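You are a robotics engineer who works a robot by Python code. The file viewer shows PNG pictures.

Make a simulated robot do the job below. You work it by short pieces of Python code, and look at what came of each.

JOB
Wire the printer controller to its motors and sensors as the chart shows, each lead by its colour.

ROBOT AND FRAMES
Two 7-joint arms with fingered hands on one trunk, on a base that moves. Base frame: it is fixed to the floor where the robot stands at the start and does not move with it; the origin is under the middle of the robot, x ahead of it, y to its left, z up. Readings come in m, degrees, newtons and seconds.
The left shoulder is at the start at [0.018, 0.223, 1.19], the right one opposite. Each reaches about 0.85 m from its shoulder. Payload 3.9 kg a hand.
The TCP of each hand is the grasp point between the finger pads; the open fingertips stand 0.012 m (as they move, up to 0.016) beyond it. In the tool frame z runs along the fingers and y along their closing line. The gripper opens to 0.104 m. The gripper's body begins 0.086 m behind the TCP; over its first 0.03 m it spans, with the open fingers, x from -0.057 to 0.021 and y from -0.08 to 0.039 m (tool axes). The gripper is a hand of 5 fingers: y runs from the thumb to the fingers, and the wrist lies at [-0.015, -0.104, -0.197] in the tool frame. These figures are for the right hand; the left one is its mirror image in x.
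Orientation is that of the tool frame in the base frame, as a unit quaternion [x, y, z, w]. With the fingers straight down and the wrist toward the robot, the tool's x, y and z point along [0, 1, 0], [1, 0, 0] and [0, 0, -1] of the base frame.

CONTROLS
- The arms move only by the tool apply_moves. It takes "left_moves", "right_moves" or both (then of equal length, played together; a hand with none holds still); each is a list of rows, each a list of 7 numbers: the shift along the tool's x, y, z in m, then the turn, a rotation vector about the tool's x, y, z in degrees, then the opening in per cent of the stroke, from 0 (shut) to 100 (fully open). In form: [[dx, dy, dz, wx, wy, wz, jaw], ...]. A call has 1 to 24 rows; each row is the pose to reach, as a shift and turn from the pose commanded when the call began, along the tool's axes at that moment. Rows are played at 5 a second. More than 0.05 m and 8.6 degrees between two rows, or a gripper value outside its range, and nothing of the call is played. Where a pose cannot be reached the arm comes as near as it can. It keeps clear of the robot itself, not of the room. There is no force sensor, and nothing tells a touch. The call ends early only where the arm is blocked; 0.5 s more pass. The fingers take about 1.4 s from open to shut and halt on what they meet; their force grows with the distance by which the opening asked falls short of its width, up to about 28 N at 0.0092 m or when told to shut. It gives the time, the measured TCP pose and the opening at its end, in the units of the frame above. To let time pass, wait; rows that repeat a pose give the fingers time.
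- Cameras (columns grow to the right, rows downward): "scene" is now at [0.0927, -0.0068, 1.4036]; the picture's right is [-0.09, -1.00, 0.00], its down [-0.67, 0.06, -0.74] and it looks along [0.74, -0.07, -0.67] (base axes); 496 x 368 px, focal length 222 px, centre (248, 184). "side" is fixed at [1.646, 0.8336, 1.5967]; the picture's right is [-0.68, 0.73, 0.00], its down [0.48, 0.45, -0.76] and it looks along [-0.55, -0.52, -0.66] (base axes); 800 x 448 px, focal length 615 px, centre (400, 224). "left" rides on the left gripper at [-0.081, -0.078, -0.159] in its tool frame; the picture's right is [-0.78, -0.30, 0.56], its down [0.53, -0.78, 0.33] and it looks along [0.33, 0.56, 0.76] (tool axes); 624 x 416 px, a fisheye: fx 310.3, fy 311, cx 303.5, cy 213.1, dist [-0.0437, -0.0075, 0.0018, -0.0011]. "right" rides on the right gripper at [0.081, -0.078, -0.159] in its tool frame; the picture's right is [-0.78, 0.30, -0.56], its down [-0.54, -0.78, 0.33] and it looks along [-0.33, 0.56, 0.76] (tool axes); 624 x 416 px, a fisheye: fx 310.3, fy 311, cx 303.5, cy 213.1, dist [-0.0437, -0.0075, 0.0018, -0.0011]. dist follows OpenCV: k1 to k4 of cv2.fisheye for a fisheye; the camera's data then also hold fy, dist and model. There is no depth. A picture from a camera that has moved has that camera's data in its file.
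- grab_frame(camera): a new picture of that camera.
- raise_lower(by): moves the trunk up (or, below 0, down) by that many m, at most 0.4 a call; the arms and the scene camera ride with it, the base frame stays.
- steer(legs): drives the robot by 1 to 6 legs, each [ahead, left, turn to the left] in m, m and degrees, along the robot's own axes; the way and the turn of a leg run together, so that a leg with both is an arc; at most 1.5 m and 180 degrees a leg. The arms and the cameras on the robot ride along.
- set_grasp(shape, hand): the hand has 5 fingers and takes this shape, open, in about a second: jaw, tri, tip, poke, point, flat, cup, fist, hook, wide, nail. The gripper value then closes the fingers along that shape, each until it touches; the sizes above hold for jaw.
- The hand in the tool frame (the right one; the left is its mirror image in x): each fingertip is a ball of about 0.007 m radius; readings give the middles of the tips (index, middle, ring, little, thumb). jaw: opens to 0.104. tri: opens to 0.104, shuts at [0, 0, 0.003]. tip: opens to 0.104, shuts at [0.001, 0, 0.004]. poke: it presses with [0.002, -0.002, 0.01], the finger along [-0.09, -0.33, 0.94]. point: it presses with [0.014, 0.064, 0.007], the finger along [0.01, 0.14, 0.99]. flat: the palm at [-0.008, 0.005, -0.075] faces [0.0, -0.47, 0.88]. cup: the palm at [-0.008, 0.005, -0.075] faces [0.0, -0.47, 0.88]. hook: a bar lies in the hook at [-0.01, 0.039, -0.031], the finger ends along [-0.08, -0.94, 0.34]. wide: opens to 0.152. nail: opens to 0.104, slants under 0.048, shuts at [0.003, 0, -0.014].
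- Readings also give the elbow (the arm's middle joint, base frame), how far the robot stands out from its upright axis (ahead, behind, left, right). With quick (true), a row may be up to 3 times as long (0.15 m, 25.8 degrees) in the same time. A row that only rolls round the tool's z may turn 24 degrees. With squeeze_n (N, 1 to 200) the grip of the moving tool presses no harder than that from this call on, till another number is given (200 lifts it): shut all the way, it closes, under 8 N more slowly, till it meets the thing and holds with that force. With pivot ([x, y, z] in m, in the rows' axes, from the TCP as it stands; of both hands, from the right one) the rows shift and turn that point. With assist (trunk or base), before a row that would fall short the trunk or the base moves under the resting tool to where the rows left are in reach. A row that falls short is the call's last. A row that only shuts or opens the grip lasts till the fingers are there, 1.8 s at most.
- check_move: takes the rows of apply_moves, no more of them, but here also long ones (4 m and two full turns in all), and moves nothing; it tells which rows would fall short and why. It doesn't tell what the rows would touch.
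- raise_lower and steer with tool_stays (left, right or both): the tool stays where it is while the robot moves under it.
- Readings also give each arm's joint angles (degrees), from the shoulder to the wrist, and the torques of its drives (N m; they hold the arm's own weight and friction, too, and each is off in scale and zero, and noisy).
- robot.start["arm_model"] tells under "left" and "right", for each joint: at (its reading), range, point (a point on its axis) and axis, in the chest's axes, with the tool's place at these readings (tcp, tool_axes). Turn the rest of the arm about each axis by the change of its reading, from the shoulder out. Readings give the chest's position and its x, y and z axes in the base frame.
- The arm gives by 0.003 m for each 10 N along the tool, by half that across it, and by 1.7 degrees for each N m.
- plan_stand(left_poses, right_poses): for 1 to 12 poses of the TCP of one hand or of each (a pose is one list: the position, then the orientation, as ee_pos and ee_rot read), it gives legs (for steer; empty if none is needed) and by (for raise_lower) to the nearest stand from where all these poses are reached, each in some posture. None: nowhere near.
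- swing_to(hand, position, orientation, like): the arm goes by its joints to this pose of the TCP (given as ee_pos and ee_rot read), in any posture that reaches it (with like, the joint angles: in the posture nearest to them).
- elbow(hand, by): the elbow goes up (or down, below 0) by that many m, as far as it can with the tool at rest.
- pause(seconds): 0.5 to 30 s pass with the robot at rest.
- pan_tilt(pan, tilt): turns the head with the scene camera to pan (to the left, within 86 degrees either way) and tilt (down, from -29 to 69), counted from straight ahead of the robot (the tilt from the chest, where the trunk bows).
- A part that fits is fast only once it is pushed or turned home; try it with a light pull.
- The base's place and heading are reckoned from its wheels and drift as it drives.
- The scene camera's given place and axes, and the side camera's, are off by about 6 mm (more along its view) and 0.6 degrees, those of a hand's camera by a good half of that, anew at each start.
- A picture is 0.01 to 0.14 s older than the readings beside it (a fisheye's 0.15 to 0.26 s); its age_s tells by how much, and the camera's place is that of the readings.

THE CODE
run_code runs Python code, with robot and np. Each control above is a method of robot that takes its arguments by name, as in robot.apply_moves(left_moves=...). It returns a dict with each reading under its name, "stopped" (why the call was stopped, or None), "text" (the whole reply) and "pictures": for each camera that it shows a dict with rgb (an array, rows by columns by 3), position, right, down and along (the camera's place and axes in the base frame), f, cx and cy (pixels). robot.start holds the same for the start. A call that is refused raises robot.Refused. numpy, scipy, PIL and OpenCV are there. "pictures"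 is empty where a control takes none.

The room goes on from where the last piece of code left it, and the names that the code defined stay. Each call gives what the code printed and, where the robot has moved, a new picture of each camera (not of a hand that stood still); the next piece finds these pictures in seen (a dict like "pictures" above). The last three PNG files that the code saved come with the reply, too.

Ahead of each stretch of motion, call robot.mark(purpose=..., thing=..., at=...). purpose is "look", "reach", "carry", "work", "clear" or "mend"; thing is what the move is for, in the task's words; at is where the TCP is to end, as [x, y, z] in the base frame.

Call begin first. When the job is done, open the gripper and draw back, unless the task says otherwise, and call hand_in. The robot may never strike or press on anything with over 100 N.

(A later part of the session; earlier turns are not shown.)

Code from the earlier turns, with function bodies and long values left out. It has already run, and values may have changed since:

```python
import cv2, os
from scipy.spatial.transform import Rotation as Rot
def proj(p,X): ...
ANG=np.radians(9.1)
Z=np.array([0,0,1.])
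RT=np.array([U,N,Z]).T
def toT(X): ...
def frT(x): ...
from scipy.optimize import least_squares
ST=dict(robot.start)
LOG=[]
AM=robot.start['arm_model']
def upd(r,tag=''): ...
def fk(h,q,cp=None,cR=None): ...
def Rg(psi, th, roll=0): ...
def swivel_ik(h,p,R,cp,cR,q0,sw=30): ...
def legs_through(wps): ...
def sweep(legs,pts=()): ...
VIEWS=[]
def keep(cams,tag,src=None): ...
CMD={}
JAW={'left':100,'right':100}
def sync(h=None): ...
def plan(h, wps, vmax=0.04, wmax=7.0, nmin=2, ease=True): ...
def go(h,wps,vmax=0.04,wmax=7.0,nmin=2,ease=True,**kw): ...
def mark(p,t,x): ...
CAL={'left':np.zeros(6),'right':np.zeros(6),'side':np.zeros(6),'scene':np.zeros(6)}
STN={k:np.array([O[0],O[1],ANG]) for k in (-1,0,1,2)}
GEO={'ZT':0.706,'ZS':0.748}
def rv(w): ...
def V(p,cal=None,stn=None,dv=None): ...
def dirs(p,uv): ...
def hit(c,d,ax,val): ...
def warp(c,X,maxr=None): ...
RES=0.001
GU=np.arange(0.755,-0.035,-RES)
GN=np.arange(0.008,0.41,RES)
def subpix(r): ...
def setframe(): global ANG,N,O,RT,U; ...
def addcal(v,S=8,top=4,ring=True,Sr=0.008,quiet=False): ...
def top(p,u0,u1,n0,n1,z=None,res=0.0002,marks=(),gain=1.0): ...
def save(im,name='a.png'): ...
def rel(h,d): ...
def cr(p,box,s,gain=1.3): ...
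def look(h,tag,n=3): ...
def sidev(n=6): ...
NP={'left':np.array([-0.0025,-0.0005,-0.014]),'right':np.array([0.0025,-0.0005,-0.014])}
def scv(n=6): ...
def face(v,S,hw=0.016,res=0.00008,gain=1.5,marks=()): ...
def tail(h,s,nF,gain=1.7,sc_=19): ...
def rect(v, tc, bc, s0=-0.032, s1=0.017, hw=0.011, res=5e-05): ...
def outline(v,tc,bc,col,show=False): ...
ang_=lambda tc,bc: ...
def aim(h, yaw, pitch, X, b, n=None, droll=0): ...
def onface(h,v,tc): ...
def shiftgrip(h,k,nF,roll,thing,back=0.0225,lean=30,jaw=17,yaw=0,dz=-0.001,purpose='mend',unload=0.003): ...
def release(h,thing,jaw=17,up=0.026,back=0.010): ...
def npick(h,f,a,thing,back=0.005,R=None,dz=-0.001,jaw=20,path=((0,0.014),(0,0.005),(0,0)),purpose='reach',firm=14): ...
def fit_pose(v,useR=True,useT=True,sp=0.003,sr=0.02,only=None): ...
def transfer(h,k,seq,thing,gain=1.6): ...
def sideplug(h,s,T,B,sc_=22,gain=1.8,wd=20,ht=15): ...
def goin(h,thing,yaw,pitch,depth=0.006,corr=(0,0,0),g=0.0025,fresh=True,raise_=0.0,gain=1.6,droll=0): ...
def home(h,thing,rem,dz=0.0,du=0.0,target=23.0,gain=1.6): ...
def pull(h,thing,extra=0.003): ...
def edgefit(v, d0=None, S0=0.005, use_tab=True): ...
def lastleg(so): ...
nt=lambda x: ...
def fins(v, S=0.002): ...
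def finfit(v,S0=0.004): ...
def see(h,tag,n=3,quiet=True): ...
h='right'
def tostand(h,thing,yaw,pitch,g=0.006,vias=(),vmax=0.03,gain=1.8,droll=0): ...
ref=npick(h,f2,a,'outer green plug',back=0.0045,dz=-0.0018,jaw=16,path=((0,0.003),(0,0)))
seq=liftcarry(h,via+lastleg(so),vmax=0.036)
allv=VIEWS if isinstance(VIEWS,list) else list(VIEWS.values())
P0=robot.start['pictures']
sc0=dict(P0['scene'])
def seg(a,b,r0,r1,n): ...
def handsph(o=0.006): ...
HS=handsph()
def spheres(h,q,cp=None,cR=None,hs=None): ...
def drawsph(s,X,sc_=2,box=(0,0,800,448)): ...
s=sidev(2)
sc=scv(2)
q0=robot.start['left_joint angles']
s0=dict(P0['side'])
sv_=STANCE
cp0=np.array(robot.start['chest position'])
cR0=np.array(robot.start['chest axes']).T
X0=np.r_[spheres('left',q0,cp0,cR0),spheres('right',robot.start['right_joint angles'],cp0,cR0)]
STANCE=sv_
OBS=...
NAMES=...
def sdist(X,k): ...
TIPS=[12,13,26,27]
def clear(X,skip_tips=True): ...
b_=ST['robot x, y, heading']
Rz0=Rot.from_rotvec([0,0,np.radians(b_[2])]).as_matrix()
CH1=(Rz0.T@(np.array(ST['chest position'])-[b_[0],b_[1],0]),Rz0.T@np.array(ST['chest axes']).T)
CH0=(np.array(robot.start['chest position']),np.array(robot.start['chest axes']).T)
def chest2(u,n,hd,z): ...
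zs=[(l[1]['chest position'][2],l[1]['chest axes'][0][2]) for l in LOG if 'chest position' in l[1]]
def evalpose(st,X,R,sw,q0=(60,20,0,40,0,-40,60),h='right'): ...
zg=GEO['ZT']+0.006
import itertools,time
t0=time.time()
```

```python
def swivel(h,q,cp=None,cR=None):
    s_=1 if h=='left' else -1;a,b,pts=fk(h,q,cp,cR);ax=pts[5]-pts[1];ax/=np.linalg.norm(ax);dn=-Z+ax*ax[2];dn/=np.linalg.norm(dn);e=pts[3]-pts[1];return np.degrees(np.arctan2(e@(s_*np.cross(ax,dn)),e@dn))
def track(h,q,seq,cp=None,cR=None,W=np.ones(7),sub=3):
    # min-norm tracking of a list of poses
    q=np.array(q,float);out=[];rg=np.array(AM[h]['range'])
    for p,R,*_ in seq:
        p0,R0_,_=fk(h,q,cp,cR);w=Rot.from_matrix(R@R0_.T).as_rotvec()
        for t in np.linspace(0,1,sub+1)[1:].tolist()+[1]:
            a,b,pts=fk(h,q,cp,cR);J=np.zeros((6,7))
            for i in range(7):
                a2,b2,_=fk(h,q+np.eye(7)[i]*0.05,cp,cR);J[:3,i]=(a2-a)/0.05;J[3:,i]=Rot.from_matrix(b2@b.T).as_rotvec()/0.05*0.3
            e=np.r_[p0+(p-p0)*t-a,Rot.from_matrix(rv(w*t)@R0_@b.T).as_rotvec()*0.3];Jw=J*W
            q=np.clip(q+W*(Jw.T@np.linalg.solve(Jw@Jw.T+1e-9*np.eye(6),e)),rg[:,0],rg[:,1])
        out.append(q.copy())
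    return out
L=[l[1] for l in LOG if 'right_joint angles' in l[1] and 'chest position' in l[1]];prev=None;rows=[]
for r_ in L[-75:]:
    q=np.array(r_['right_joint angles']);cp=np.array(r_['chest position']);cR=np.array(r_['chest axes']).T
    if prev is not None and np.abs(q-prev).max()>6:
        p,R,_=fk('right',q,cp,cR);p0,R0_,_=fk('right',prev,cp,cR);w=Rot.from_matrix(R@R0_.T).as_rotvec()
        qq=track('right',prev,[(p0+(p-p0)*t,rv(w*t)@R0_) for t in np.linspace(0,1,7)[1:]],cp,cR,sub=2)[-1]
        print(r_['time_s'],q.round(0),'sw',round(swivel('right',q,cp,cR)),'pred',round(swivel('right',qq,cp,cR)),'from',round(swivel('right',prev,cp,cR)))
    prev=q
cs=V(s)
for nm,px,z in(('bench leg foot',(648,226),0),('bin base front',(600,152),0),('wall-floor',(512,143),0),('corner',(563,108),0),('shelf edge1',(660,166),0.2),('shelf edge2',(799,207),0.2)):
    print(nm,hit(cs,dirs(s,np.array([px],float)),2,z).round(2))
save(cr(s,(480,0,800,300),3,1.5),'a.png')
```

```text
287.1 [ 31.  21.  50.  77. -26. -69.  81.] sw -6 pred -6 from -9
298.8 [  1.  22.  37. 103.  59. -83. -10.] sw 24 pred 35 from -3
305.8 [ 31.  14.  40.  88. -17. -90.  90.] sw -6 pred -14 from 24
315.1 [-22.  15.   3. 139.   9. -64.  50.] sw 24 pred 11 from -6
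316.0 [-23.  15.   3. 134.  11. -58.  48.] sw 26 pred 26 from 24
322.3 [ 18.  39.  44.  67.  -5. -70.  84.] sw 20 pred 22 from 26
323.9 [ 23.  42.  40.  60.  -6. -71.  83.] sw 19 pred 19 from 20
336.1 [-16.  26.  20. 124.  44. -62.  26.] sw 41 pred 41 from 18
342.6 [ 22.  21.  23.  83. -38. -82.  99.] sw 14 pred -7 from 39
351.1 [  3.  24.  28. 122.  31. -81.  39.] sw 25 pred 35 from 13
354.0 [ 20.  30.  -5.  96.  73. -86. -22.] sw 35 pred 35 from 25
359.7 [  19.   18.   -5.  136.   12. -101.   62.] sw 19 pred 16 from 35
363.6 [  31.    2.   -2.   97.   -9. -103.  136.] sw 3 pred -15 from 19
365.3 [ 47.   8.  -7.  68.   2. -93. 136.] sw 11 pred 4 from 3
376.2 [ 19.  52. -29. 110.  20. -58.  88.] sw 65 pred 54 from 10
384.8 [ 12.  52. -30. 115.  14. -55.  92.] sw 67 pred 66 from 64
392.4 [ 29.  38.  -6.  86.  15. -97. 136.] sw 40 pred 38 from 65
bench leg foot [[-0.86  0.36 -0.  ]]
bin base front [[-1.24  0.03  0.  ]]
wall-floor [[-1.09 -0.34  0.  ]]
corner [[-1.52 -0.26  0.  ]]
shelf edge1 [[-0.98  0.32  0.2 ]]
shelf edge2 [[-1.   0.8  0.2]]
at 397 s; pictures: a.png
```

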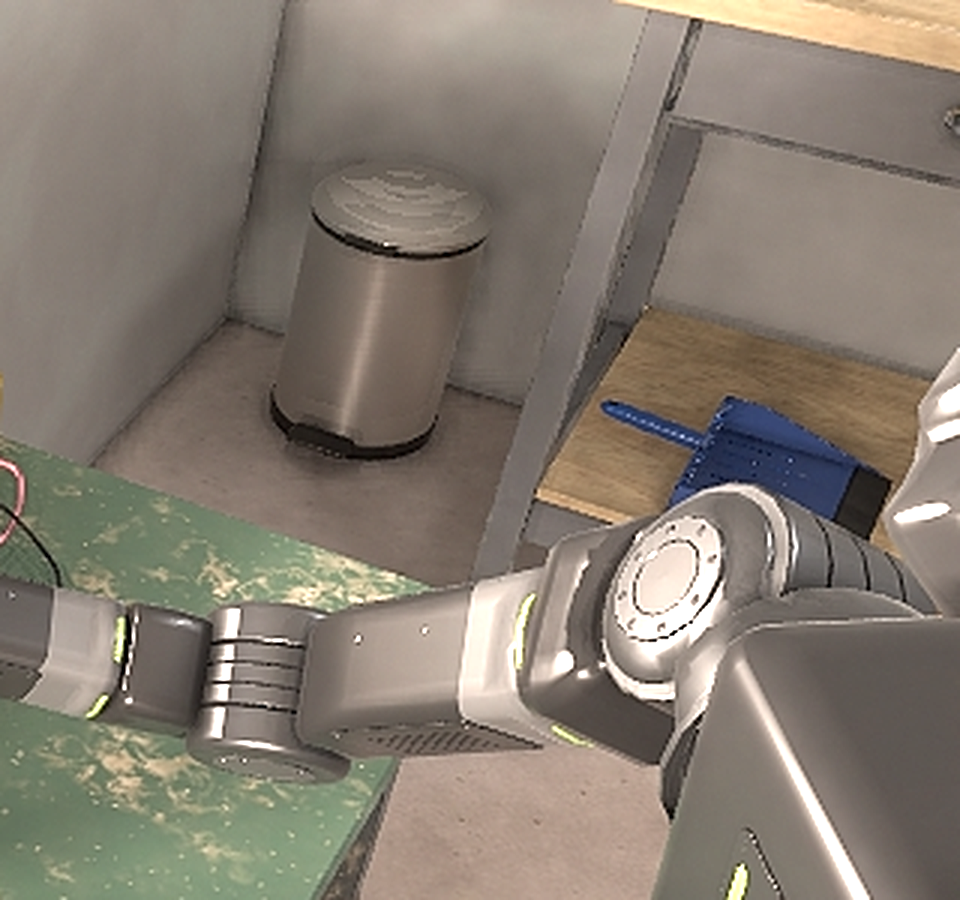

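```python
qs=track('right',ref['st']['right_joint angles'],seq,sub=2);vC=[x for x in VIEWS if x['tag']=='Cstand'][-1];qa=np.array(vC['st']['right_joint angles'])
print(qs[-1].round(1),qa,swivel('right',qs[-1]),swivel('right',qa))
def plan_from(h,p0,R0_,j0,wps,**kw):
    c0,j_=CMD[h],JAW[h];CMD[h]=(p0,R0_);JAW[h]=j0
    try: return plan(h,wps,**kw)
    finally: CMD[h],JAW[h]=c0,j_
def report(h,qs,cp=None,cR=None,every=2,lim=0.03):
    for i,q in enumerate(qs):
        if i%every and i!=len(qs)-1: continue
        X=spheres(h,q,cp,cR);c=clear(X);p,R,pts=fk(h,q,cp,cR)
        print(' ',i,toT(p).round(2),q.round(0).astype(int).tolist(),'sw',round(swivel(h,q,cp,cR)),'el',toT(pts[3]).round(2),{k:v for k,v in c.items() if v[0]<lim})
def W_(X,R,j=20): return (frT(X)-R@NP['right'],R,j)
def pitchup(R,a): return RT@rv([0,-np.radians(a),0])@RT.T@R
E=(-0.355,0.06,15,1.098);cp,cR=chest2(*E);RP=Rg(-60,-28)
wps=[W_((0.20,-0.185,1.0),pitchup(RP,12)),W_((0.22,-0.185,0.78),RP),W_((0.30,-0.184,0.745),RP),W_((0.358,-0.183,0.735),RP)]
for sw in(0,12):
    w0=W_((0.20,-0.17,1.25),pitchup(RP,35));q,e,er,pts=swivel_ik('right',w0[0],w0[1],cp,cR,(80,10,0,80,0,-80,60),sw);print(sw,e)
    sq=plan_from('right',w0[0],w0[1],20,wps);report('right',[q]+track('right',q,sq,cp,cR,sub=1),cp,cR)
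```

```text
[ 28.3  38.3  -6.   86.9  15.1 -97.4 137. ] [ 28.7  38.   -5.8  86.3  14.9 -97.3 136.4] 40.44487478076975 39.98255549102549
0 2.6912476665071314e-06
  0 [ 0.21 -0.17  1.24] [76, 8, 6, 125, -28, -115, 48] sw -4 el [ 0.06 -0.11  1.  ] {'board': (-0.015, 'ua5')}
  2 [ 0.21 -0.17  1.2 ] [70, 8, 8, 128, -28, -115, 46] sw -5 el [ 0.05 -0.11  0.97] {'board': (-0.021, 'ua5')}
  4 [ 0.21 -0.18  1.12] [60, 6, 12, 132, -28, -115, 44] sw -7 el [ 0.02 -0.11  0.92] {'board': (-0.024, 'ua5')}
  6 [ 0.21 -0.18  1.04] [49, 4, 15, 133, -27, -113, 45] sw -7 el [-0.02 -0.11  0.86] {'board': (-0.025, 'ua5')}
  8 [ 0.21 -0.18  0.96] [37, 1, 17, 132, -25, -106, 48] sw -8 el [-0.08 -0.11  0.82] {'board': (-0.009, 'fa0'), 'boxes': (0.026, 'ua5')}
  10 [ 0.21 -0.18  0.89] [28, -1, 19, 128, -24, -98, 51] sw -8 el [-0.13 -0.11  0.8 ] {'board': (0.0, 'fa2')}
  12 [ 0.22 -0.18  0.81] [21, -3, 20, 121, -23, -88, 55] sw -8 el [-0.16 -0.11  0.78] {'board': (0.002, 'fa2')}
  14 [ 0.25 -0.18  0.75] [21, -3, 20, 107, -23, -77, 59] sw -8 el [-0.16 -0.11  0.78] {'board': (0.002, 'fa2')}
  16 [ 0.33 -0.18  0.73] [31, 1, 20, 88, -24, -69, 63] sw -8 el [-0.11 -0.12  0.8 ] {'board': (-0.003, 'fa0'), 'sill': (-0.006, 'cam')}
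  18 [ 0.36 -0.18  0.72] [37, 3, 20, 77, -25, -65, 65] sw -8 el [-0.08 -0.12  0.82] {'board': (-0.006, 'fa0'), 'sill': (-0.016, 'cam')}
12 1.1316357327443996e-05
  0 [ 0.21 -0.17  1.24] [76, 8, 6, 125, -28, -115, 48] sw -4 el [ 0.06 -0.11  1.  ] {'board': (-0.015, 'ua5')}
  2 [ 0.21 -0.17  1.2 ] [70, 8, 8, 128, -28, -115, 46] sw -5 el [ 0.05 -0.11  0.97] {'board': (-0.021, 'ua5')}
  4 [ 0.21 -0.18  1.12] [60, 6, 12, 132, -28, -115, 44] sw -7 el [ 0.02 -0.11  0.92] {'board': (-0.024, 'ua5')}
  6 [ 0.21 -0.18  1.04] [49, 4, 15, 133, -27, -113, 45] sw -7 el [-0.02 -0.11  0.86] {'board': (-0.025, 'ua5')}
  8 [ 0.21 -0.18  0.96] [37, 1, 17, 132, -25, -106, 48] sw -8 el [-0.08 -0.11  0.82] {'board': (-0.009, 'fa0'), 'boxes': (0.026, 'ua5')}
  10 [ 0.21 -0.18  0.89] [28, -1, 19, 128, -24, -98, 51] sw -8 el [-0.13 -0.11  0.8 ] {'board': (0.0, 'fa2')}
  12 [ 0.22 -0.18  0.81] [21, -3, 20, 121, -23, -88, 55] sw -8 el [-0.16 -0.11  0.78] {'board': (0.002, 'fa2')}
  14 [ 0.25 -0.18  0.75] [21, -3, 20, 107, -23, -77, 59] sw -8 el [-0.16 -0.11  0.78] {'board': (0.002, 'fa2')}
  16 [ 0.33 -0.18  0.73] [31, 1, 20, 88, -24, -69, 63] sw -8 el [-0.11 -0.12  0.8 ] {'board': (-0.003, 'fa0'), 'sill': (-0.006, 'cam')}
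  18 [ 0.36 -0.18  0.72] [37, 3, 20, 77, -25, -65, 65] sw -8 el [-0.08 -0.12  0.82] {'board': (-0.006, 'fa0'), 'sill': (-0.016, 'cam')}
at 397 s; pictures: none, as the robot has not moved
```

```python
def cambox(c,a=0.016,b=0.016,d0=-0.024,d1=0.0):
    P=np.array([[i*a,j*b,k] for k in(d0,d1) for i,j in((-1,-1),(1,-1),(1,1),(-1,1))]);return c['position']+P@c['R'].T
def drawbox(s,P,sc_,half,gain=1.6,ctr=None):
    c=V(s);q0=proj(c,P.mean(0) if ctr is None else ctr).round().astype(int);box=(q0[0]-half,q0[1]-half,q0[0]+half,q0[1]+half);im=cr(s,box,sc_,gain).copy();q=((proj(c,P)+.5-box[:2])*sc_).astype(int)
    for i,j in[(0,1),(1,2),(2,3),(3,0),(4,5),(5,6),(6,7),(7,4),(0,4),(1,5),(2,6),(3,7)]: cv2.line(im,tuple(map(int,q[i])),tuple(map(int,q[j])),(255,0,0),1)
    return im
s=sidev(6);sc=scv(6);cN=V(see('right','now',1))
save(np.hstack([drawbox(s,cambox(cN),10,22),drawbox(sc,cambox(cN),20,11),drawbox(sc0,cambox(V(VIEWS[5])),11,20),drawbox(sc0,cambox(V(VIEWS[4])),11,20)]),'a.png')
def bx(k): lo,hi=OBS[k];return np.array([[x,y,z] for z in(lo[2],hi[2]) for x,y in((lo[0],lo[1]),(min(hi[0],0.8),lo[1]),(min(hi[0],0.8),hi[1]),(lo[0],hi[1]))])
save(np.hstack([drawbox(sc0,bx('sill'),8,45,1.1,ctr=np.array([0.3,-0.19,0.93])),drawbox(s,bx('sill'),4,90,1.1,ctr=np.array([0.35,-0.19,0.95]))]),'b.png')
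```

```text
fin fit -cmd mm [ 1.2  0.2 -0.6] dv [2.7 1.3 1.8 0.9 0.8 1.4] rings [] fins 38 rms 0.18
 seen TCP [0.447  0.0121 0.7281] -cmd mm [ 1.2  0.2 -0.6] rot [-0.1 -0.2  0.1] rings 0 table 166
at 397 s; pictures: a.png, b.png
```

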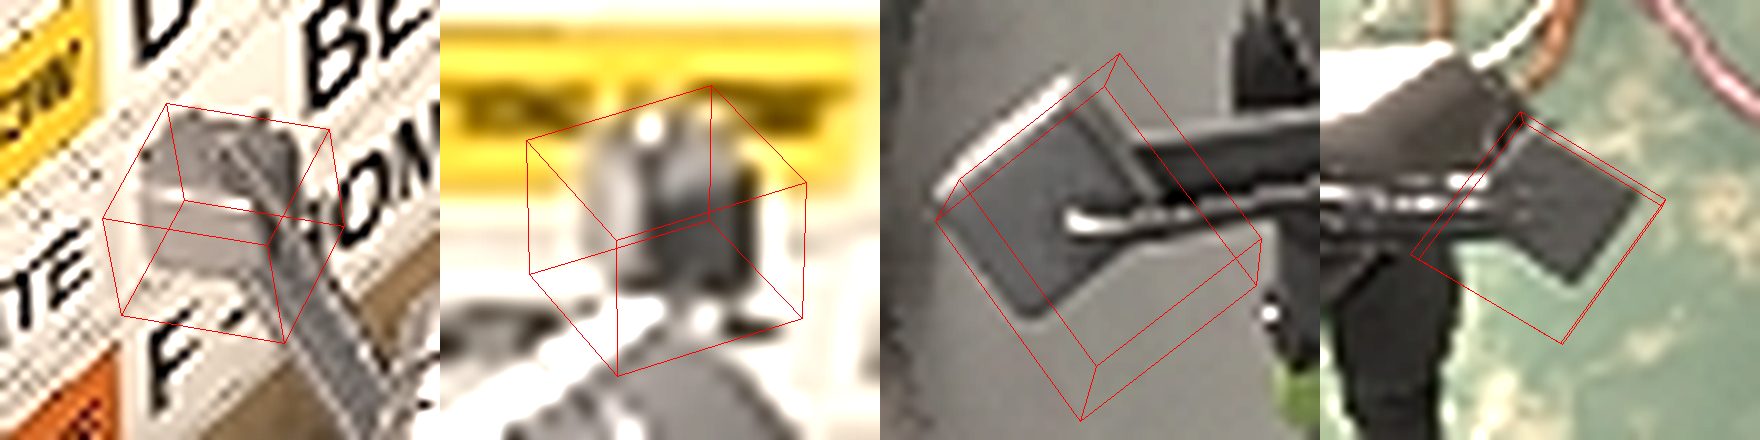

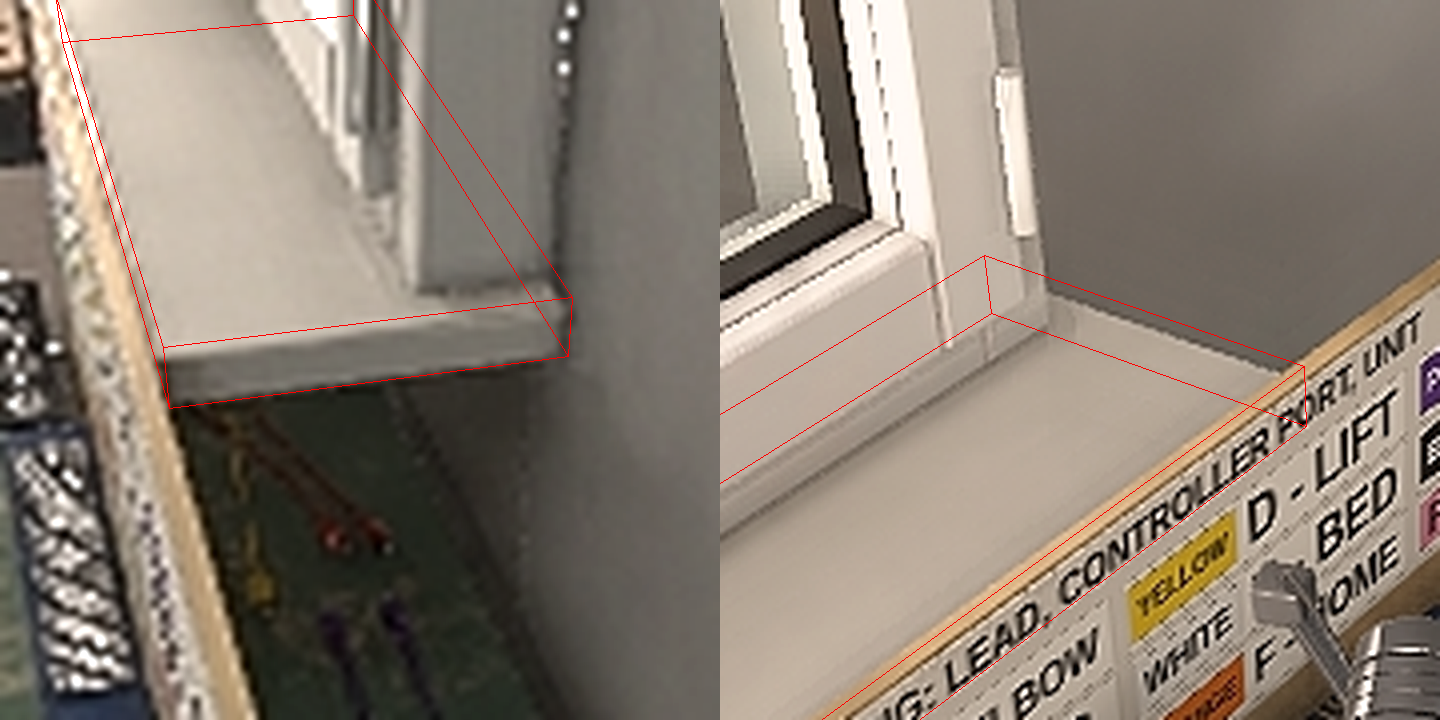

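```python
_hs=handsph
def handsph(o=0.006):
    S_=_hs(o);S_[-3:]=seg((0.085,-0.085,-0.168),(0.03,-0.09,-0.18),.018,.008,3);return S_
HS=handsph()
def sw_ik(h,p,R,cp,cR,q0,sw):
    s_=1 if h=='left' else -1;rg=np.array(AM[h]['range'],float)
    def f(q):
        a,b,pts=fk(h,q,cp,cR);return np.r_[(a-p)*100,Rot.from_matrix(b@R.T).as_rotvec()*20,(swivel(h,q,cp,cR)-sw)*0.02]
    r=least_squares(f,np.clip(q0,rg[:,0]+.1,rg[:,1]-.1),bounds=(rg[:,0],rg[:,1]));return r.x,np.abs(r.fun).max()
E=(-0.375,0.05,15,1.098);cp,cR=chest2(*E)
wps=[W_((0.19,-0.18,0.96),pitchup(RP,30)),W_((0.205,-0.183,0.79),pitchup(RP,6)),W_((0.235,-0.183,0.72),RP),W_((0.358,-0.183,0.711),RP)]
for sw in(6,12):
    w0=W_((0.14,-0.17,1.12),pitchup(RP,55));q,e=sw_ik('right',w0[0],w0[1],cp,cR,(40,10,0,130,0,-80,60),sw);print(sw,e)
    sq=plan_from('right',w0[0],w0[1],20,wps);report('right',[q]+track('right',q,sq,cp,cR,sub=1),cp,cR)
    X=spheres('right',q,cp,cR);print([ (du,round(float(np.min([sdist(X+[du,dn,0,0],'board').min() for dn in np.arange(0,0.3,0.01)])),3)) for du in(0,-0.03,-0.06,-0.09)])
```

```text
6 1.8282081344663914
  0 [ 0.17 -0.17  1.12] [29, 8, 4, 144, -32, -75, 76] sw 6 el [-0.13 -0.16  0.8 ] {'board': (0.023, 'fa3')}
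  2 [ 0.18 -0.17  1.07] [25, 9, 7, 144, -25, -79, 74] sw 6 el [-0.15 -0.17  0.79] {}
  4 [ 0.19 -0.18  1.  ] [20, 9, 9, 139, -23, -79, 74] sw 6 el [-0.17 -0.18  0.78] {'board': (0.029, 'fa4')}
  6 [ 0.2  -0.18  0.92] [17, 8, 9, 133, -21, -80, 74] sw 6 el [-0.19 -0.18  0.78] {'board': (0.022, 'wrist')}
  8 [ 0.21 -0.18  0.84] [14, 7, 10, 125, -20, -82, 73] sw 6 el [-0.2  -0.18  0.77] {'board': (0.015, 'wrist')}
  10 [ 0.21 -0.18  0.77] [14, 7, 10, 115, -19, -80, 73] sw 7 el [-0.21 -0.18  0.77] {'board': (0.014, 'cam')}
  12 [ 0.25 -0.18  0.7 ] [18, 8, 9, 99, -19, -74, 75] sw 6 el [-0.18 -0.18  0.78] {'board': (0.014, 'cam')}
  14 [ 0.33 -0.18  0.7 ] [31, 10, 8, 79, -20, -67, 77] sw 6 el [-0.12 -0.17  0.81] {'board': (0.014, 'cam'), 'sill': (0.021, 'cam')}
  16 [ 0.36 -0.18  0.7 ] [38, 11, 7, 68, -20, -63, 78] sw 6 el [-0.08 -0.17  0.83] {'board': (0.014, 'cam'), 'sill': (0.016, 'cam')}
[(0, -0.005), (-0.03, 0.023), (-0.06, 0.052), (-0.09, 0.082)]
12 1.8286562459971734
  0 [ 0.17 -0.17  1.12] [29, 13, 2, 144, -32, -78, 81] sw 12 el [-0.12 -0.19  0.81] {}
  2 [ 0.18 -0.17  1.07] [24, 14, 5, 144, -25, -81, 79] sw 12 el [-0.15 -0.2   0.8 ] {}
  4 [ 0.19 -0.18  1.  ] [19, 14, 6, 139, -22, -82, 79] sw 12 el [-0.17 -0.21  0.79] {}
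  6 [ 0.2  -0.18  0.92] [16, 13, 7, 133, -20, -82, 79] sw 12 el [-0.19 -0.21  0.78] {'wall': (0.028, 'ua5'), 'board': (0.022, 'wrist')}
  8 [ 0.21 -0.18  0.84] [14, 13, 7, 125, -18, -84, 78] sw 13 el [-0.2  -0.21  0.78] {'wall': (0.028, 'ua5'), 'board': (0.015, 'wrist')}
  10 [ 0.21 -0.18  0.77] [13, 12, 6, 115, -17, -82, 79] sw 13 el [-0.21 -0.21  0.78] {'board': (0.014, 'cam')}
  12 [ 0.25 -0.18  0.7 ] [18, 12, 5, 99, -17, -75, 80] sw 13 el [-0.18 -0.2   0.78] {'board': (0.014, 'cam')}
  14 [ 0.33 -0.18  0.7 ] [31, 13, 3, 79, -17, -68, 81] sw 12 el [-0.11 -0.19  0.81] {'board': (0.014, 'cam'), 'sill': (0.021, 'cam')}
  16 [ 0.36 -0.18  0.7 ] [38, 14, 2, 68, -17, -64, 81] sw 11 el [-0.08 -0.18  0.83] {'board': (0.014, 'cam'), 'sill': (0.016, 'cam')}
[(0, -0.006), (-0.03, 0.022), (-0.06, 0.051), (-0.09, 0.081)]
at 397 s; pictures: none, as the robot has not moved
```

```python
E=(-0.375,0.055,15,1.098);cpE,cRE=chest2(*E)
wT=W_((0.205,-0.165,1.13),pitchup(RP,50));qT,e=sw_ik('right',wT[0],wT[1],cpE,cRE,(40,10,0,130,0,-80,60),10);print(qT.round(1),e)
pT,RT_,_=fk('right',qT);print(toT(pT))
w0=(rel(h,[-0.011,0.008,0.024]),CMD[h][1],19)
def half(R0_,R1,t): return rv(Rot.from_matrix(R1@R0_.T).as_rotvec()*t)@R0_
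for via in([(frT((0.44,0.06,0.84)),half(CMD[h][1],RT_,0.15),20)],[(frT((0.46,0.09,0.86)),half(CMD[h][1],RT_,0.3),20)]):
    sq=plan(h,[w0]+via+[(pT,RT_,20)],vmax=0.045,wmax=8);qs=track(h,ST['right_joint angles'],sq,sub=1);report(h,qs,every=3);print(qs[-1].round(1))
legs=legs_through([(-0.08,0.77,-45),(-0.45,0.45,-5),(-0.45,0.06,12),E[:3]]);print(np.round(legs,3));sw_=sweep(legs);print('min table dist',sw_[:,3].min(),sw_[-1])
def drive_clear(legs,qr,ql,z=1.098,every=4):
    out={}
    for u_,n_,hd_,d_ in sweep(legs)[::every]:
        cp,cR=chest2(u_,n_,hd_,z)
        for hh,q in(('right',qr),('left',ql)):
            for k,v in clear(spheres(hh,q,cp,cR),False).items():
                if v[0]<out.get((hh,k),(0.12,))[0]: out[hh,k]=(v[0],v[1],round(u_,2),round(n_,2))
    return out
print(drive_clear(legs,qT,ST['left_joint angles']))
```

```text
[ 38.   14.5   4.2 135.5 -23.5 -81.9  76.3] 3.4624747513589685e-13
[0.5582 0.099  1.1249]
  0 [0.44 0.02 0.74] [32, 40, -6, 84, 17, -99, 135] sw 40 el [0.33 0.37 0.87] {'boxes': (0.01, 'thumb')}
  3 [0.44 0.06 0.85] [26, 46, -3, 110, 16, -109, 136] sw 45 el [0.29 0.38 0.89] {}
  6 [0.46 0.09 0.96] [30, 53, -7, 128, 11, -113, 133] sw 51 el [0.27 0.37 0.92] {}
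  9 [0.51 0.1  1.05] [40, 56, -17, 135, 1, -109, 127] sw 56 el [0.27 0.34 0.95] {}
  12 [0.55 0.1  1.12] [47, 57, -25, 136, -8, -97, 122] sw 59 el [0.28 0.33 0.97] {}
  13 [0.56 0.1  1.12] [48, 57, -25, 136, -9, -96, 121] sw 59 el [0.28 0.33 0.97] {}
[ 47.6  57.3 -25.3 135.5  -8.9 -95.6 121.1]
  0 [0.44 0.02 0.74] [32, 40, -6, 84, 17, -99, 135] sw 40 el [0.33 0.37 0.87] {'boxes': (0.01, 'thumb')}
  3 [0.45 0.08 0.83] [21, 46, -5, 114, 13, -107, 139] sw 47 el [0.28 0.4  0.88] {}
  6 [0.48 0.1  0.94] [24, 52, -10, 131, 3, -108, 137] sw 54 el [0.26 0.38 0.91] {}
  9 [0.52 0.1  1.05] [37, 56, -19, 137, -6, -104, 128] sw 57 el [0.27 0.35 0.94] {}
  12 [0.56 0.1  1.12] [47, 56, -24, 136, -9, -95, 120] sw 58 el [0.28 0.33 0.96] {}
[ 46.8  56.3 -24.  135.5  -9.4 -95.4 119.9]
[[-0.458 -0.53  15.165]
 [-0.204 -0.456 40.   ]
 [-0.024 -0.391 17.   ]
 [ 0.072 -0.022  3.   ]]
min table dist 0.3143329452907739 [-0.375  0.055 15.     0.333]
{('right', 'table'): (0.08, 'ua5', np.float64(0.6), np.float64(0.73)), ('right', 'board'): (0.03, 'fa2', np.float64(-0.38), np.float64(0.06)), ('right', 'wall'): (0.033, 'fing', np.float64(-0.45), np.float64(0.06)), ('right', 'boxes'): (0.097, 'ua5', np.float64(-0.38), np.float64(0.06))}
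at 397 s; pictures: none, as the robot has not moved
```

```python
w1=(frT((0.445,0.075,0.83)),half(CMD[h][1],RT_,0.1),20)
sq=plan(h,[w0,w1],vmax=0.045,wmax=8);q1=track(h,ST['right_joint angles'],sq,sub=1)[-1]
report(h,[q1+(qT-q1)*t for t in np.linspace(0,1,7)],every=1,lim=0.06)
release(h,'green plug in C');go(h,[w0,w1],vmax=0.045,wmax=8)
mark('reach','purple lead behind the board',pT)
r=upd(robot.swing_to(hand='right',position=pT.tolist(),orientation=Rot.from_matrix(RT_).as_quat().tolist(),like=qT.tolist()),'swing');sync('right');print(r['stopped'],r['right_joint angles'],swivel('right',r['right_joint angles']),r['time_s'])
s=sidev(4);save(top(s,-0.05,0.76,-0.02,0.42,res=0.0007,gain=1.5),'a.png')
```

```text
0 [0.44 0.08 0.83] [26, 44, -3, 109, 18, -112, 138] sw 43 el [0.3  0.38 0.88] {}
  1 [0.49 0.06 0.87] [28, 39, -1, 113, 11, -107, 128] sw 37 el [0.32 0.38 0.86] {}
  2 [0.52 0.06 0.91] [30, 34, 0, 118, 4, -102, 117] sw 32 el [0.35 0.38 0.85] {}
  3 [0.55 0.06 0.97] [32, 29, 1, 122, -3, -97, 107] sw 26 el [0.38 0.38 0.84] {}
  4 [0.56 0.06 1.02] [34, 24, 2, 127, -10, -92, 97] sw 20 el [0.4  0.38 0.84] {}
  5 [0.57 0.08 1.07] [36, 20, 3, 131, -17, -87, 87] sw 15 el [0.43 0.38 0.83] {}
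  6 [0.56 0.1  1.12] [38, 15, 4, 136, -23, -82, 76] sw 10 el [0.46 0.38 0.83] {}
 right T [0.4465 0.0106 0.7299] err mm [0.7 0.7 1.2] deg 0.35 w 0.0097 t 397.8
 right T [0.4461 0.0758 0.8306] err mm [1.1 0.8 0.6] deg 0.32 w 0.0207 t 399.4
None [54.0, 63.0, -34.1, 135.1, -5.7, -96.1, 127.7] 66.34942345871225 401.0
at 401 s; pictures: scene, right, side, a.png
```

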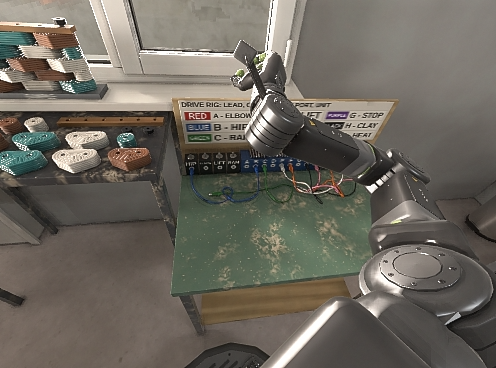

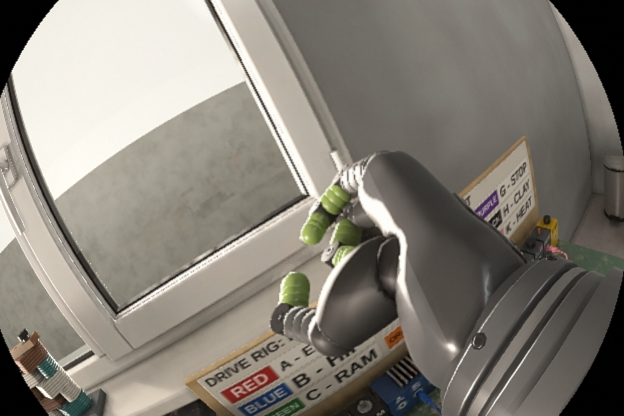

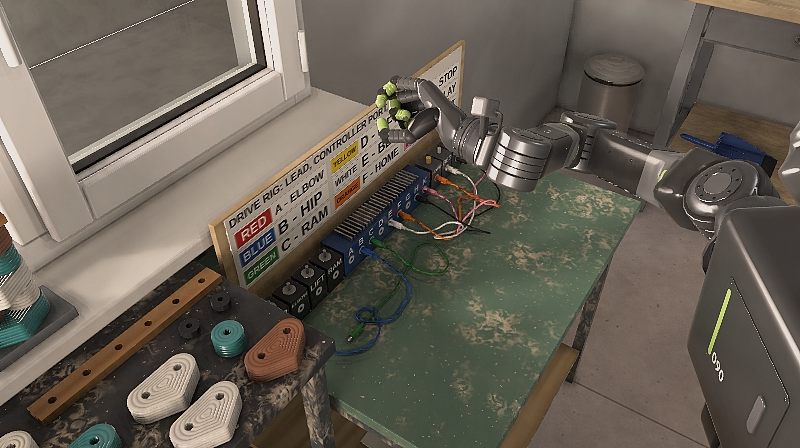

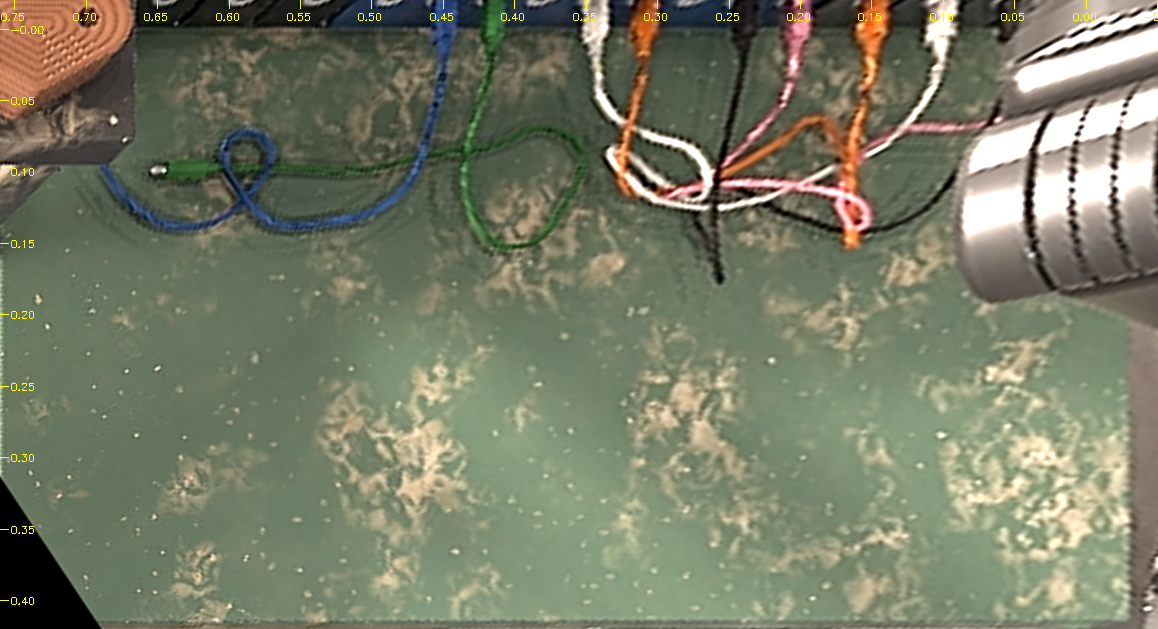

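```python
print(r['text'][:400]);zt=fk('right',qT)[2][3][2];print(ST['right_elbow'],zt)
r=upd(robot.elbow(hand='right',by=float(zt-fk('right',ST['right_joint angles'])[2][3][2])),'elbow');sync('right');print(r['stopped'],r['text'][:300],r['right_joint angles'],swivel('right',r['right_joint angles']),r['time_s'])
```

```text
time_s: 401.0
left_ee_pos: [1.5666, 0.8352, 0.8339]
left_ee_rot: [0.528, 0.83, -0.097, 0.15]
left_gripper_width: 0.0223
left_shape: nail
left_fingertips: [[-0.0017, 0.018, -0.0136], [0.0093, -0.0042, -0.0471], [0.0243, -0.0068, -0.055], [0.0375, -0.0085, -0.0625], [-0.0017, -0.0192, -0.0156]]
left_joint angles: [9.6, 7.0, 6.1, 143.9, -24.2, -114.9, 61.4]
left_joint torques: [6.25, 1.33, 0.97, 4.73
[0.7854, 0.453, 0.9989] 0.8349824371183683
None time_s: 402.9
left_ee_pos: [1.5671, 0.8353, 0.8335]
left_ee_rot: [0.528, 0.83, -0.097, 0.15]
left_gripper_width: 0.0223
left_shape: nail
left_fingertips: [[-0.0017, 0.018, -0.0136], [0.0093, -0.0042, -0.0471], [0.0243, -0.0068, -0.055], [0.0375, -0.0085, -0.0625], [-0.0017, -0.0192, -0.0156]]
left_j [37.9, 17.9, 2.9, 135.0, -22.2, -83.1, 79.4] 13.64612268447524 402.9
at 403 s; pictures: scene, side
```

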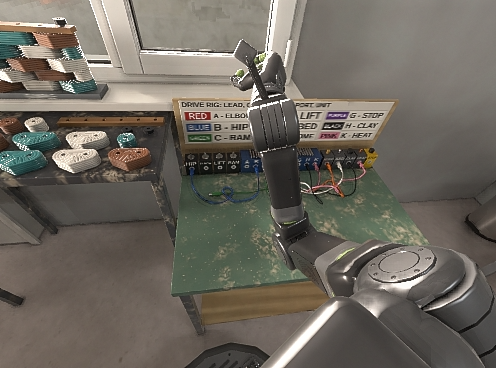

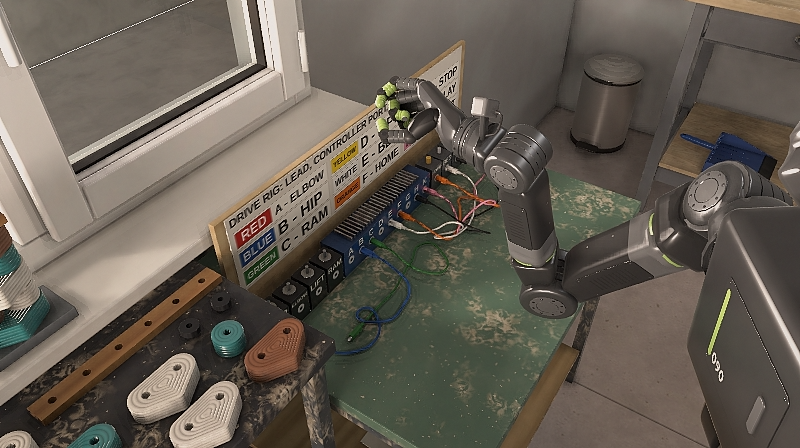

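```python
qT=np.array(ST['right_joint angles'])
legs=legs_through([(-0.09,0.775,-45),(-0.455,0.46,-5),(-0.45,0.085,15)]);print(np.round(legs,3));sw_=sweep(legs);print('min table dist',sw_[:,3].min(),sw_[-1]);print(drive_clear(legs,qT,ST['left_joint angles']))
mark('reach','purple lead behind the board',wT[0])
r=upd(robot.steer(legs=legs),'steer');print(r['stopped'],r['robot x, y, heading'],toT([*r['robot x, y, heading'][:2],0]),r['robot x, y, heading'][2]-np.degrees(ANG),r['time_s'],r['stands out'])
STN[4]=STN[3].copy();STANCE=4;setframe();sync()
```

```text
[[-0.468 -0.535 15.265]
 [-0.202 -0.449 40.   ]
 [-0.028 -0.376 20.   ]]
min table dist 0.31490499461842697 [-0.45   0.085 15.     0.408]
{('right', 'table'): (0.084, 'ua5', np.float64(0.6), np.float64(0.73)), ('right', 'board'): (0.048, 'fa3', np.float64(-0.45), np.float64(0.11)), ('right', 'wall'): (0.088, 'ua5', np.float64(-0.45), np.float64(0.11))}
None [0.1111, 0.1112, 22.8] [-0.4587  0.0997  0.    ] 13.634656598793864 411.7 [0.518, 0.409, 0.399, 0.425]
at 412 s; pictures: scene, right, left, side
```

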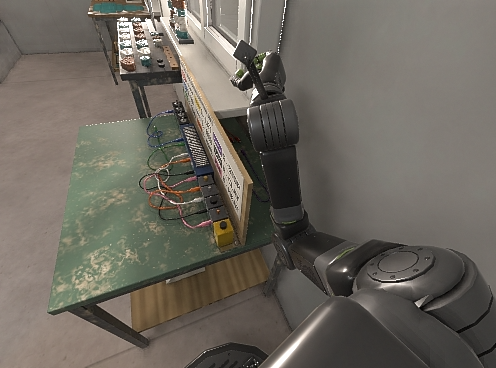

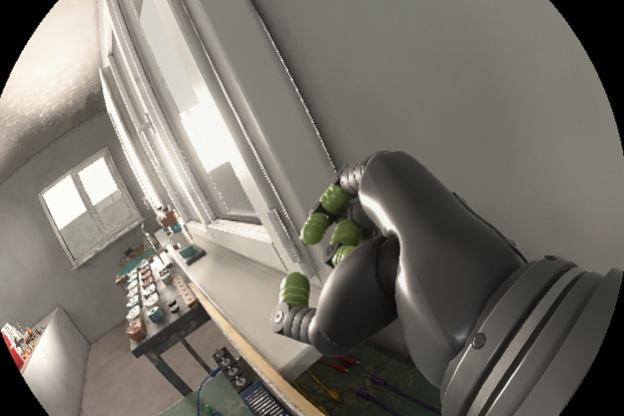

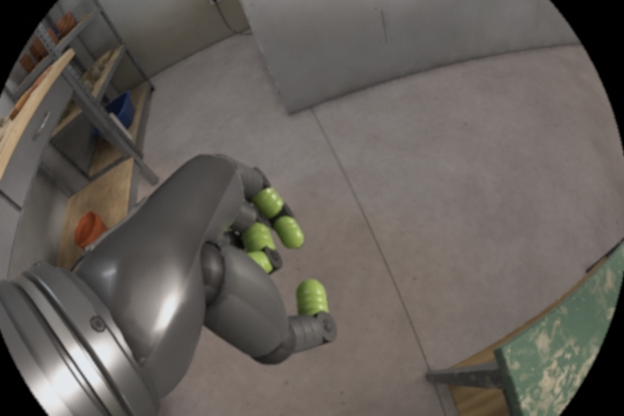

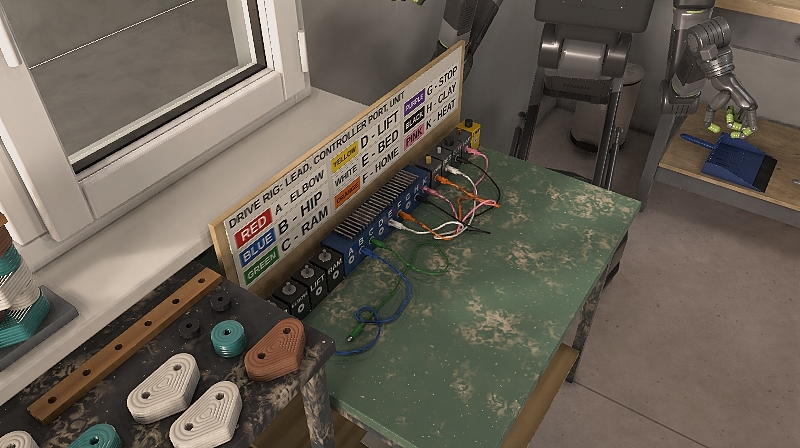

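```python
print({k:(np.round(v[:3]*1000,1).tolist(),np.degrees(v[3:]).round(2).tolist()) for k,v in CAL.items()})
sc=scv(6);s=sidev(4)
save(np.vstack([top(x,-0.08,0.78,-0.02,0.44,z=GEO['ZT'],res=0.0009,gain=1.4) for x in(sc,s)]),'a.png')
vr_=look('right','Eover',3);save(top(vr_,0.2,0.76,-0.32,-0.06,res=0.0005,gain=2.5),'b.png')
```

```text
{'left': ([-2.0, 2.2, 6.0], [0.0, 0.17, 0.32]), 'right': ([2.3, 3.3, 1.2], [-0.32, 0.03, -0.06]), 'side': ([-0.6, 3.5, 7.2], [-0.16, -0.07, 0.22]), 'scene': ([0.0, 0.0, 0.0], [0.0, 0.0, 0.0])}
at 412 s; pictures: a.png, b.png
```

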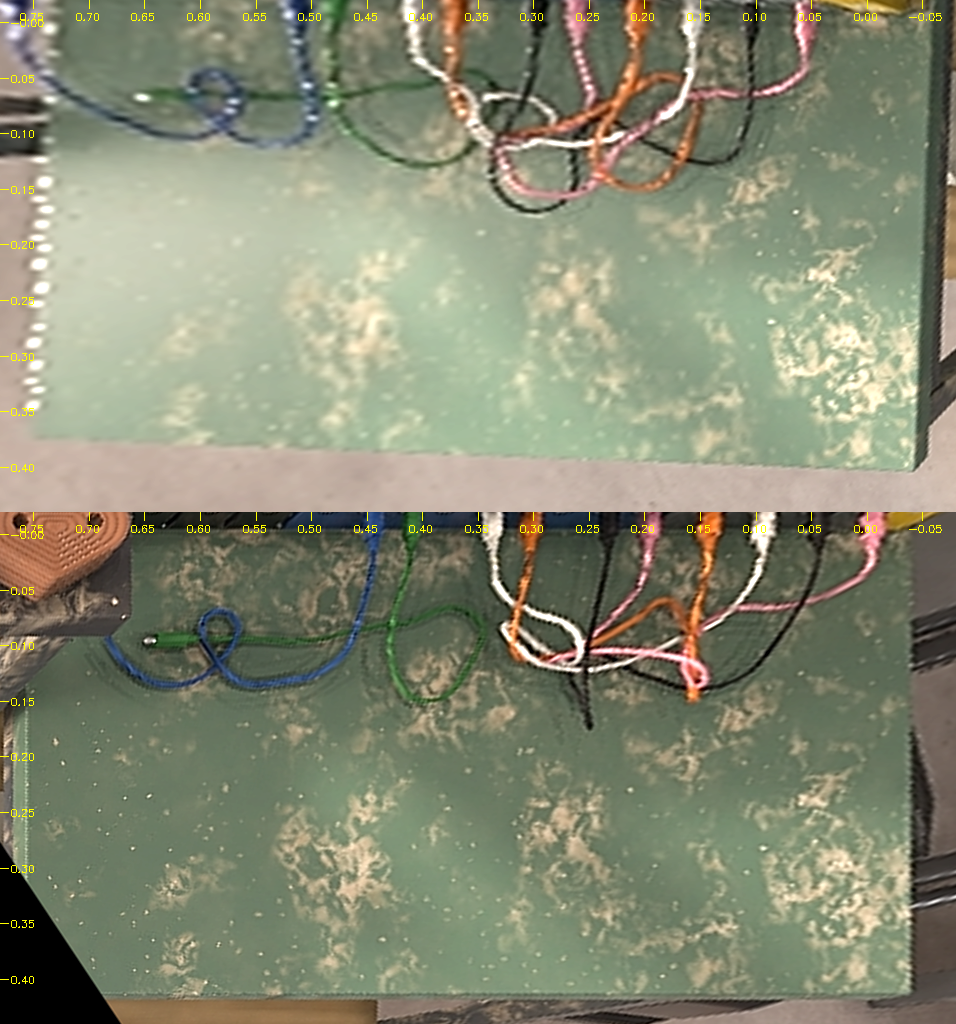

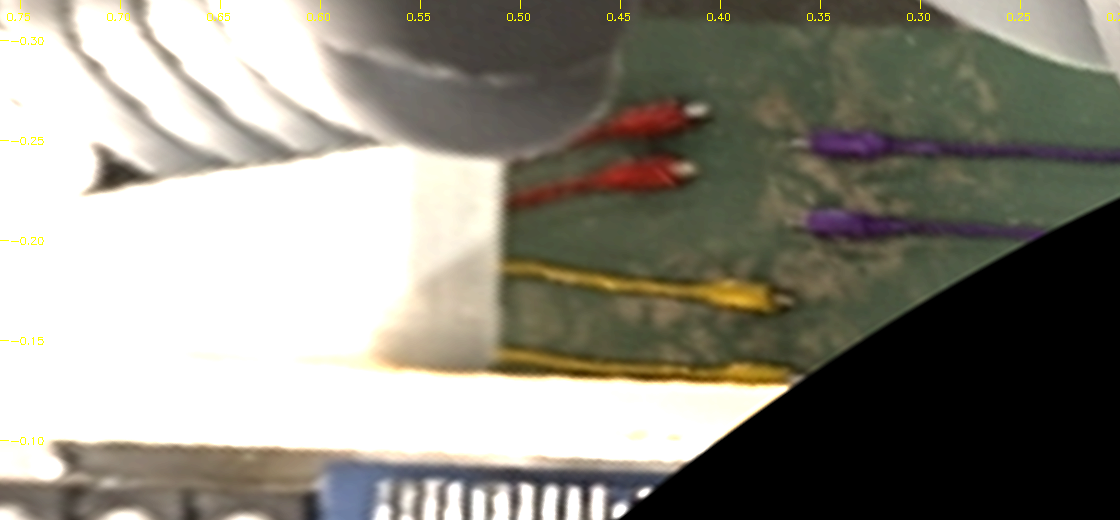

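```python
print(GU[0],GU[-1],GN[0],GN[-1],RES)
def shift_stance(k,pairs):
    # pairs: (seen rig xy, true rig xy) -> corrected stance
    A=np.array([frT([*a,0])[:2] for a,b in pairs]);B=np.array([b for a,b in pairs],float)
    f=lambda s_:((A-s_[:2])@rv([0,0,s_[2]])[:2,:2]-B).ravel();STN[k]=least_squares(f,STN[k]).x;setframe();print(STN[k],np.degrees(STN[k][2]))
shift_stance(4,[((-0.042,0.403),(-0.042,0.417)),((0.748,0.373),(0.755,0.417)),((0.452,0.275),(0.458,0.305))])
v0=keep(['scene'],'sc0',{'scene':dict(P0['scene'])});v0['stance']=0
v4=keep(['scene'],'sc4',{'scene':sc});
for x in(v0,v4): addcal(x,S=22,ring=False)
```

```text
0.755 -0.034000000000000696 0.008 0.40900000000000036 0.001
[0.5643 0.0685 0.123 ] 7.046168444565736
sc0 []
   rings {}
sc4 []
   rings {}
at 412 s; pictures: none, as the robot has not moved
```

```python
SREF=sidev(8)
def bp(p,res=0.002):
    us=np.arange(0.76,-0.05,-res);ns=np.arange(0.0,0.425,res);uu,nn=np.meshgrid(us,ns);im,m=warp(V(p),np.stack([uu,nn,np.full_like(uu,GEO['ZT'])],-1));g=np.log(im[...,0].astype(np.float32)+8)
    return cv2.GaussianBlur(g,(0,0),1.3)-cv2.GaussianBlur(g,(0,0),7),us,ns,im
def scmatch(p,S=10,H_=14,thr=0.75,nmin=0.17):
    ga,us,ns,_=bp(SREF);gb=np.pad(bp(p)[0],S);A=[];B=[]
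    for y in range(H_,len(ns)-H_-5,12):
        for x in range(H_+4,len(us)-H_-6,12):
            t=ga[y-H_:y+H_+1,x-H_:x+H_+1]
            if ns[y]<nmin or t.std()<0.022: continue
            s_=subpix(cv2.matchTemplate(gb[y-H_:y+H_+2*S+1,x-H_:x+H_+2*S+1],t,cv2.TM_CCOEFF_NORMED))
            if s_ is None or s_[2]<thr: continue
            A.append([us[x],ns[y],GEO['ZT']]);B.append([us[x]-(s_[0]-S)*0.002,ns[y]+(s_[1]-S)*0.002,GEO['ZT']])
    return np.array(A),dirs(p,proj(V(p),np.array(B)))
def scres(p,m,cal=None,stn=None):
    c=V(p,cal,stn);e=(m[0]-c['position'])@c['R'];return ((e/np.linalg.norm(e,axis=1)[:,None]-m[1])*c['f']/0.4).ravel()
m0=scmatch(v0);m4=scmatch(v4);print(len(m0[0]),len(m4[0]))
r_=least_squares(lambda x:np.r_[scres(v0,m0,x[:6]),scres(v4,m4,x[:6],x[6:]),x[:6]/np.r_[[.005]*3,[.008]*3]],np.r_[np.zeros(6),STN[4]],x_scale=.001,loss='soft_l1')
print((r_.x[:3]*1000).round(1),np.degrees(r_.x[3:6]).round(2),r_.x[6:8],np.degrees(r_.x[8]),np.sqrt(np.mean(r_.fun**2)))
CAL['scene']=r_.x[:6];STN[4]=r_.x[6:];setframe()
def where(): b=ST['robot x, y, heading'];return (*toT([b[0],b[1],0])[:2].round(3),round(b[2]-np.degrees(ANG),1))
print(where())
save(np.vstack([top(x,0.0,0.6,-0.31,-0.06,res=0.0005,gain=g_) for x,g_ in((vr_,2.5),(VIEWS[5],2.2))]),'b.png')
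save(drawsph(s,np.r_[spheres('right',ST['right_joint angles']),spheres('left',ST['left_joint angles'])],3,(400,0,800,200)),'a.png')
```

```text
31 210
[ 1.   1.2 -6.9] [-0.06  0.18 -0.12] [0.559 0.073] 6.972915603895343 0.22067160637901254
(np.float64(-0.44), np.float64(0.092), np.float64(15.8))
at 412 s; pictures: b.png, a.png
```

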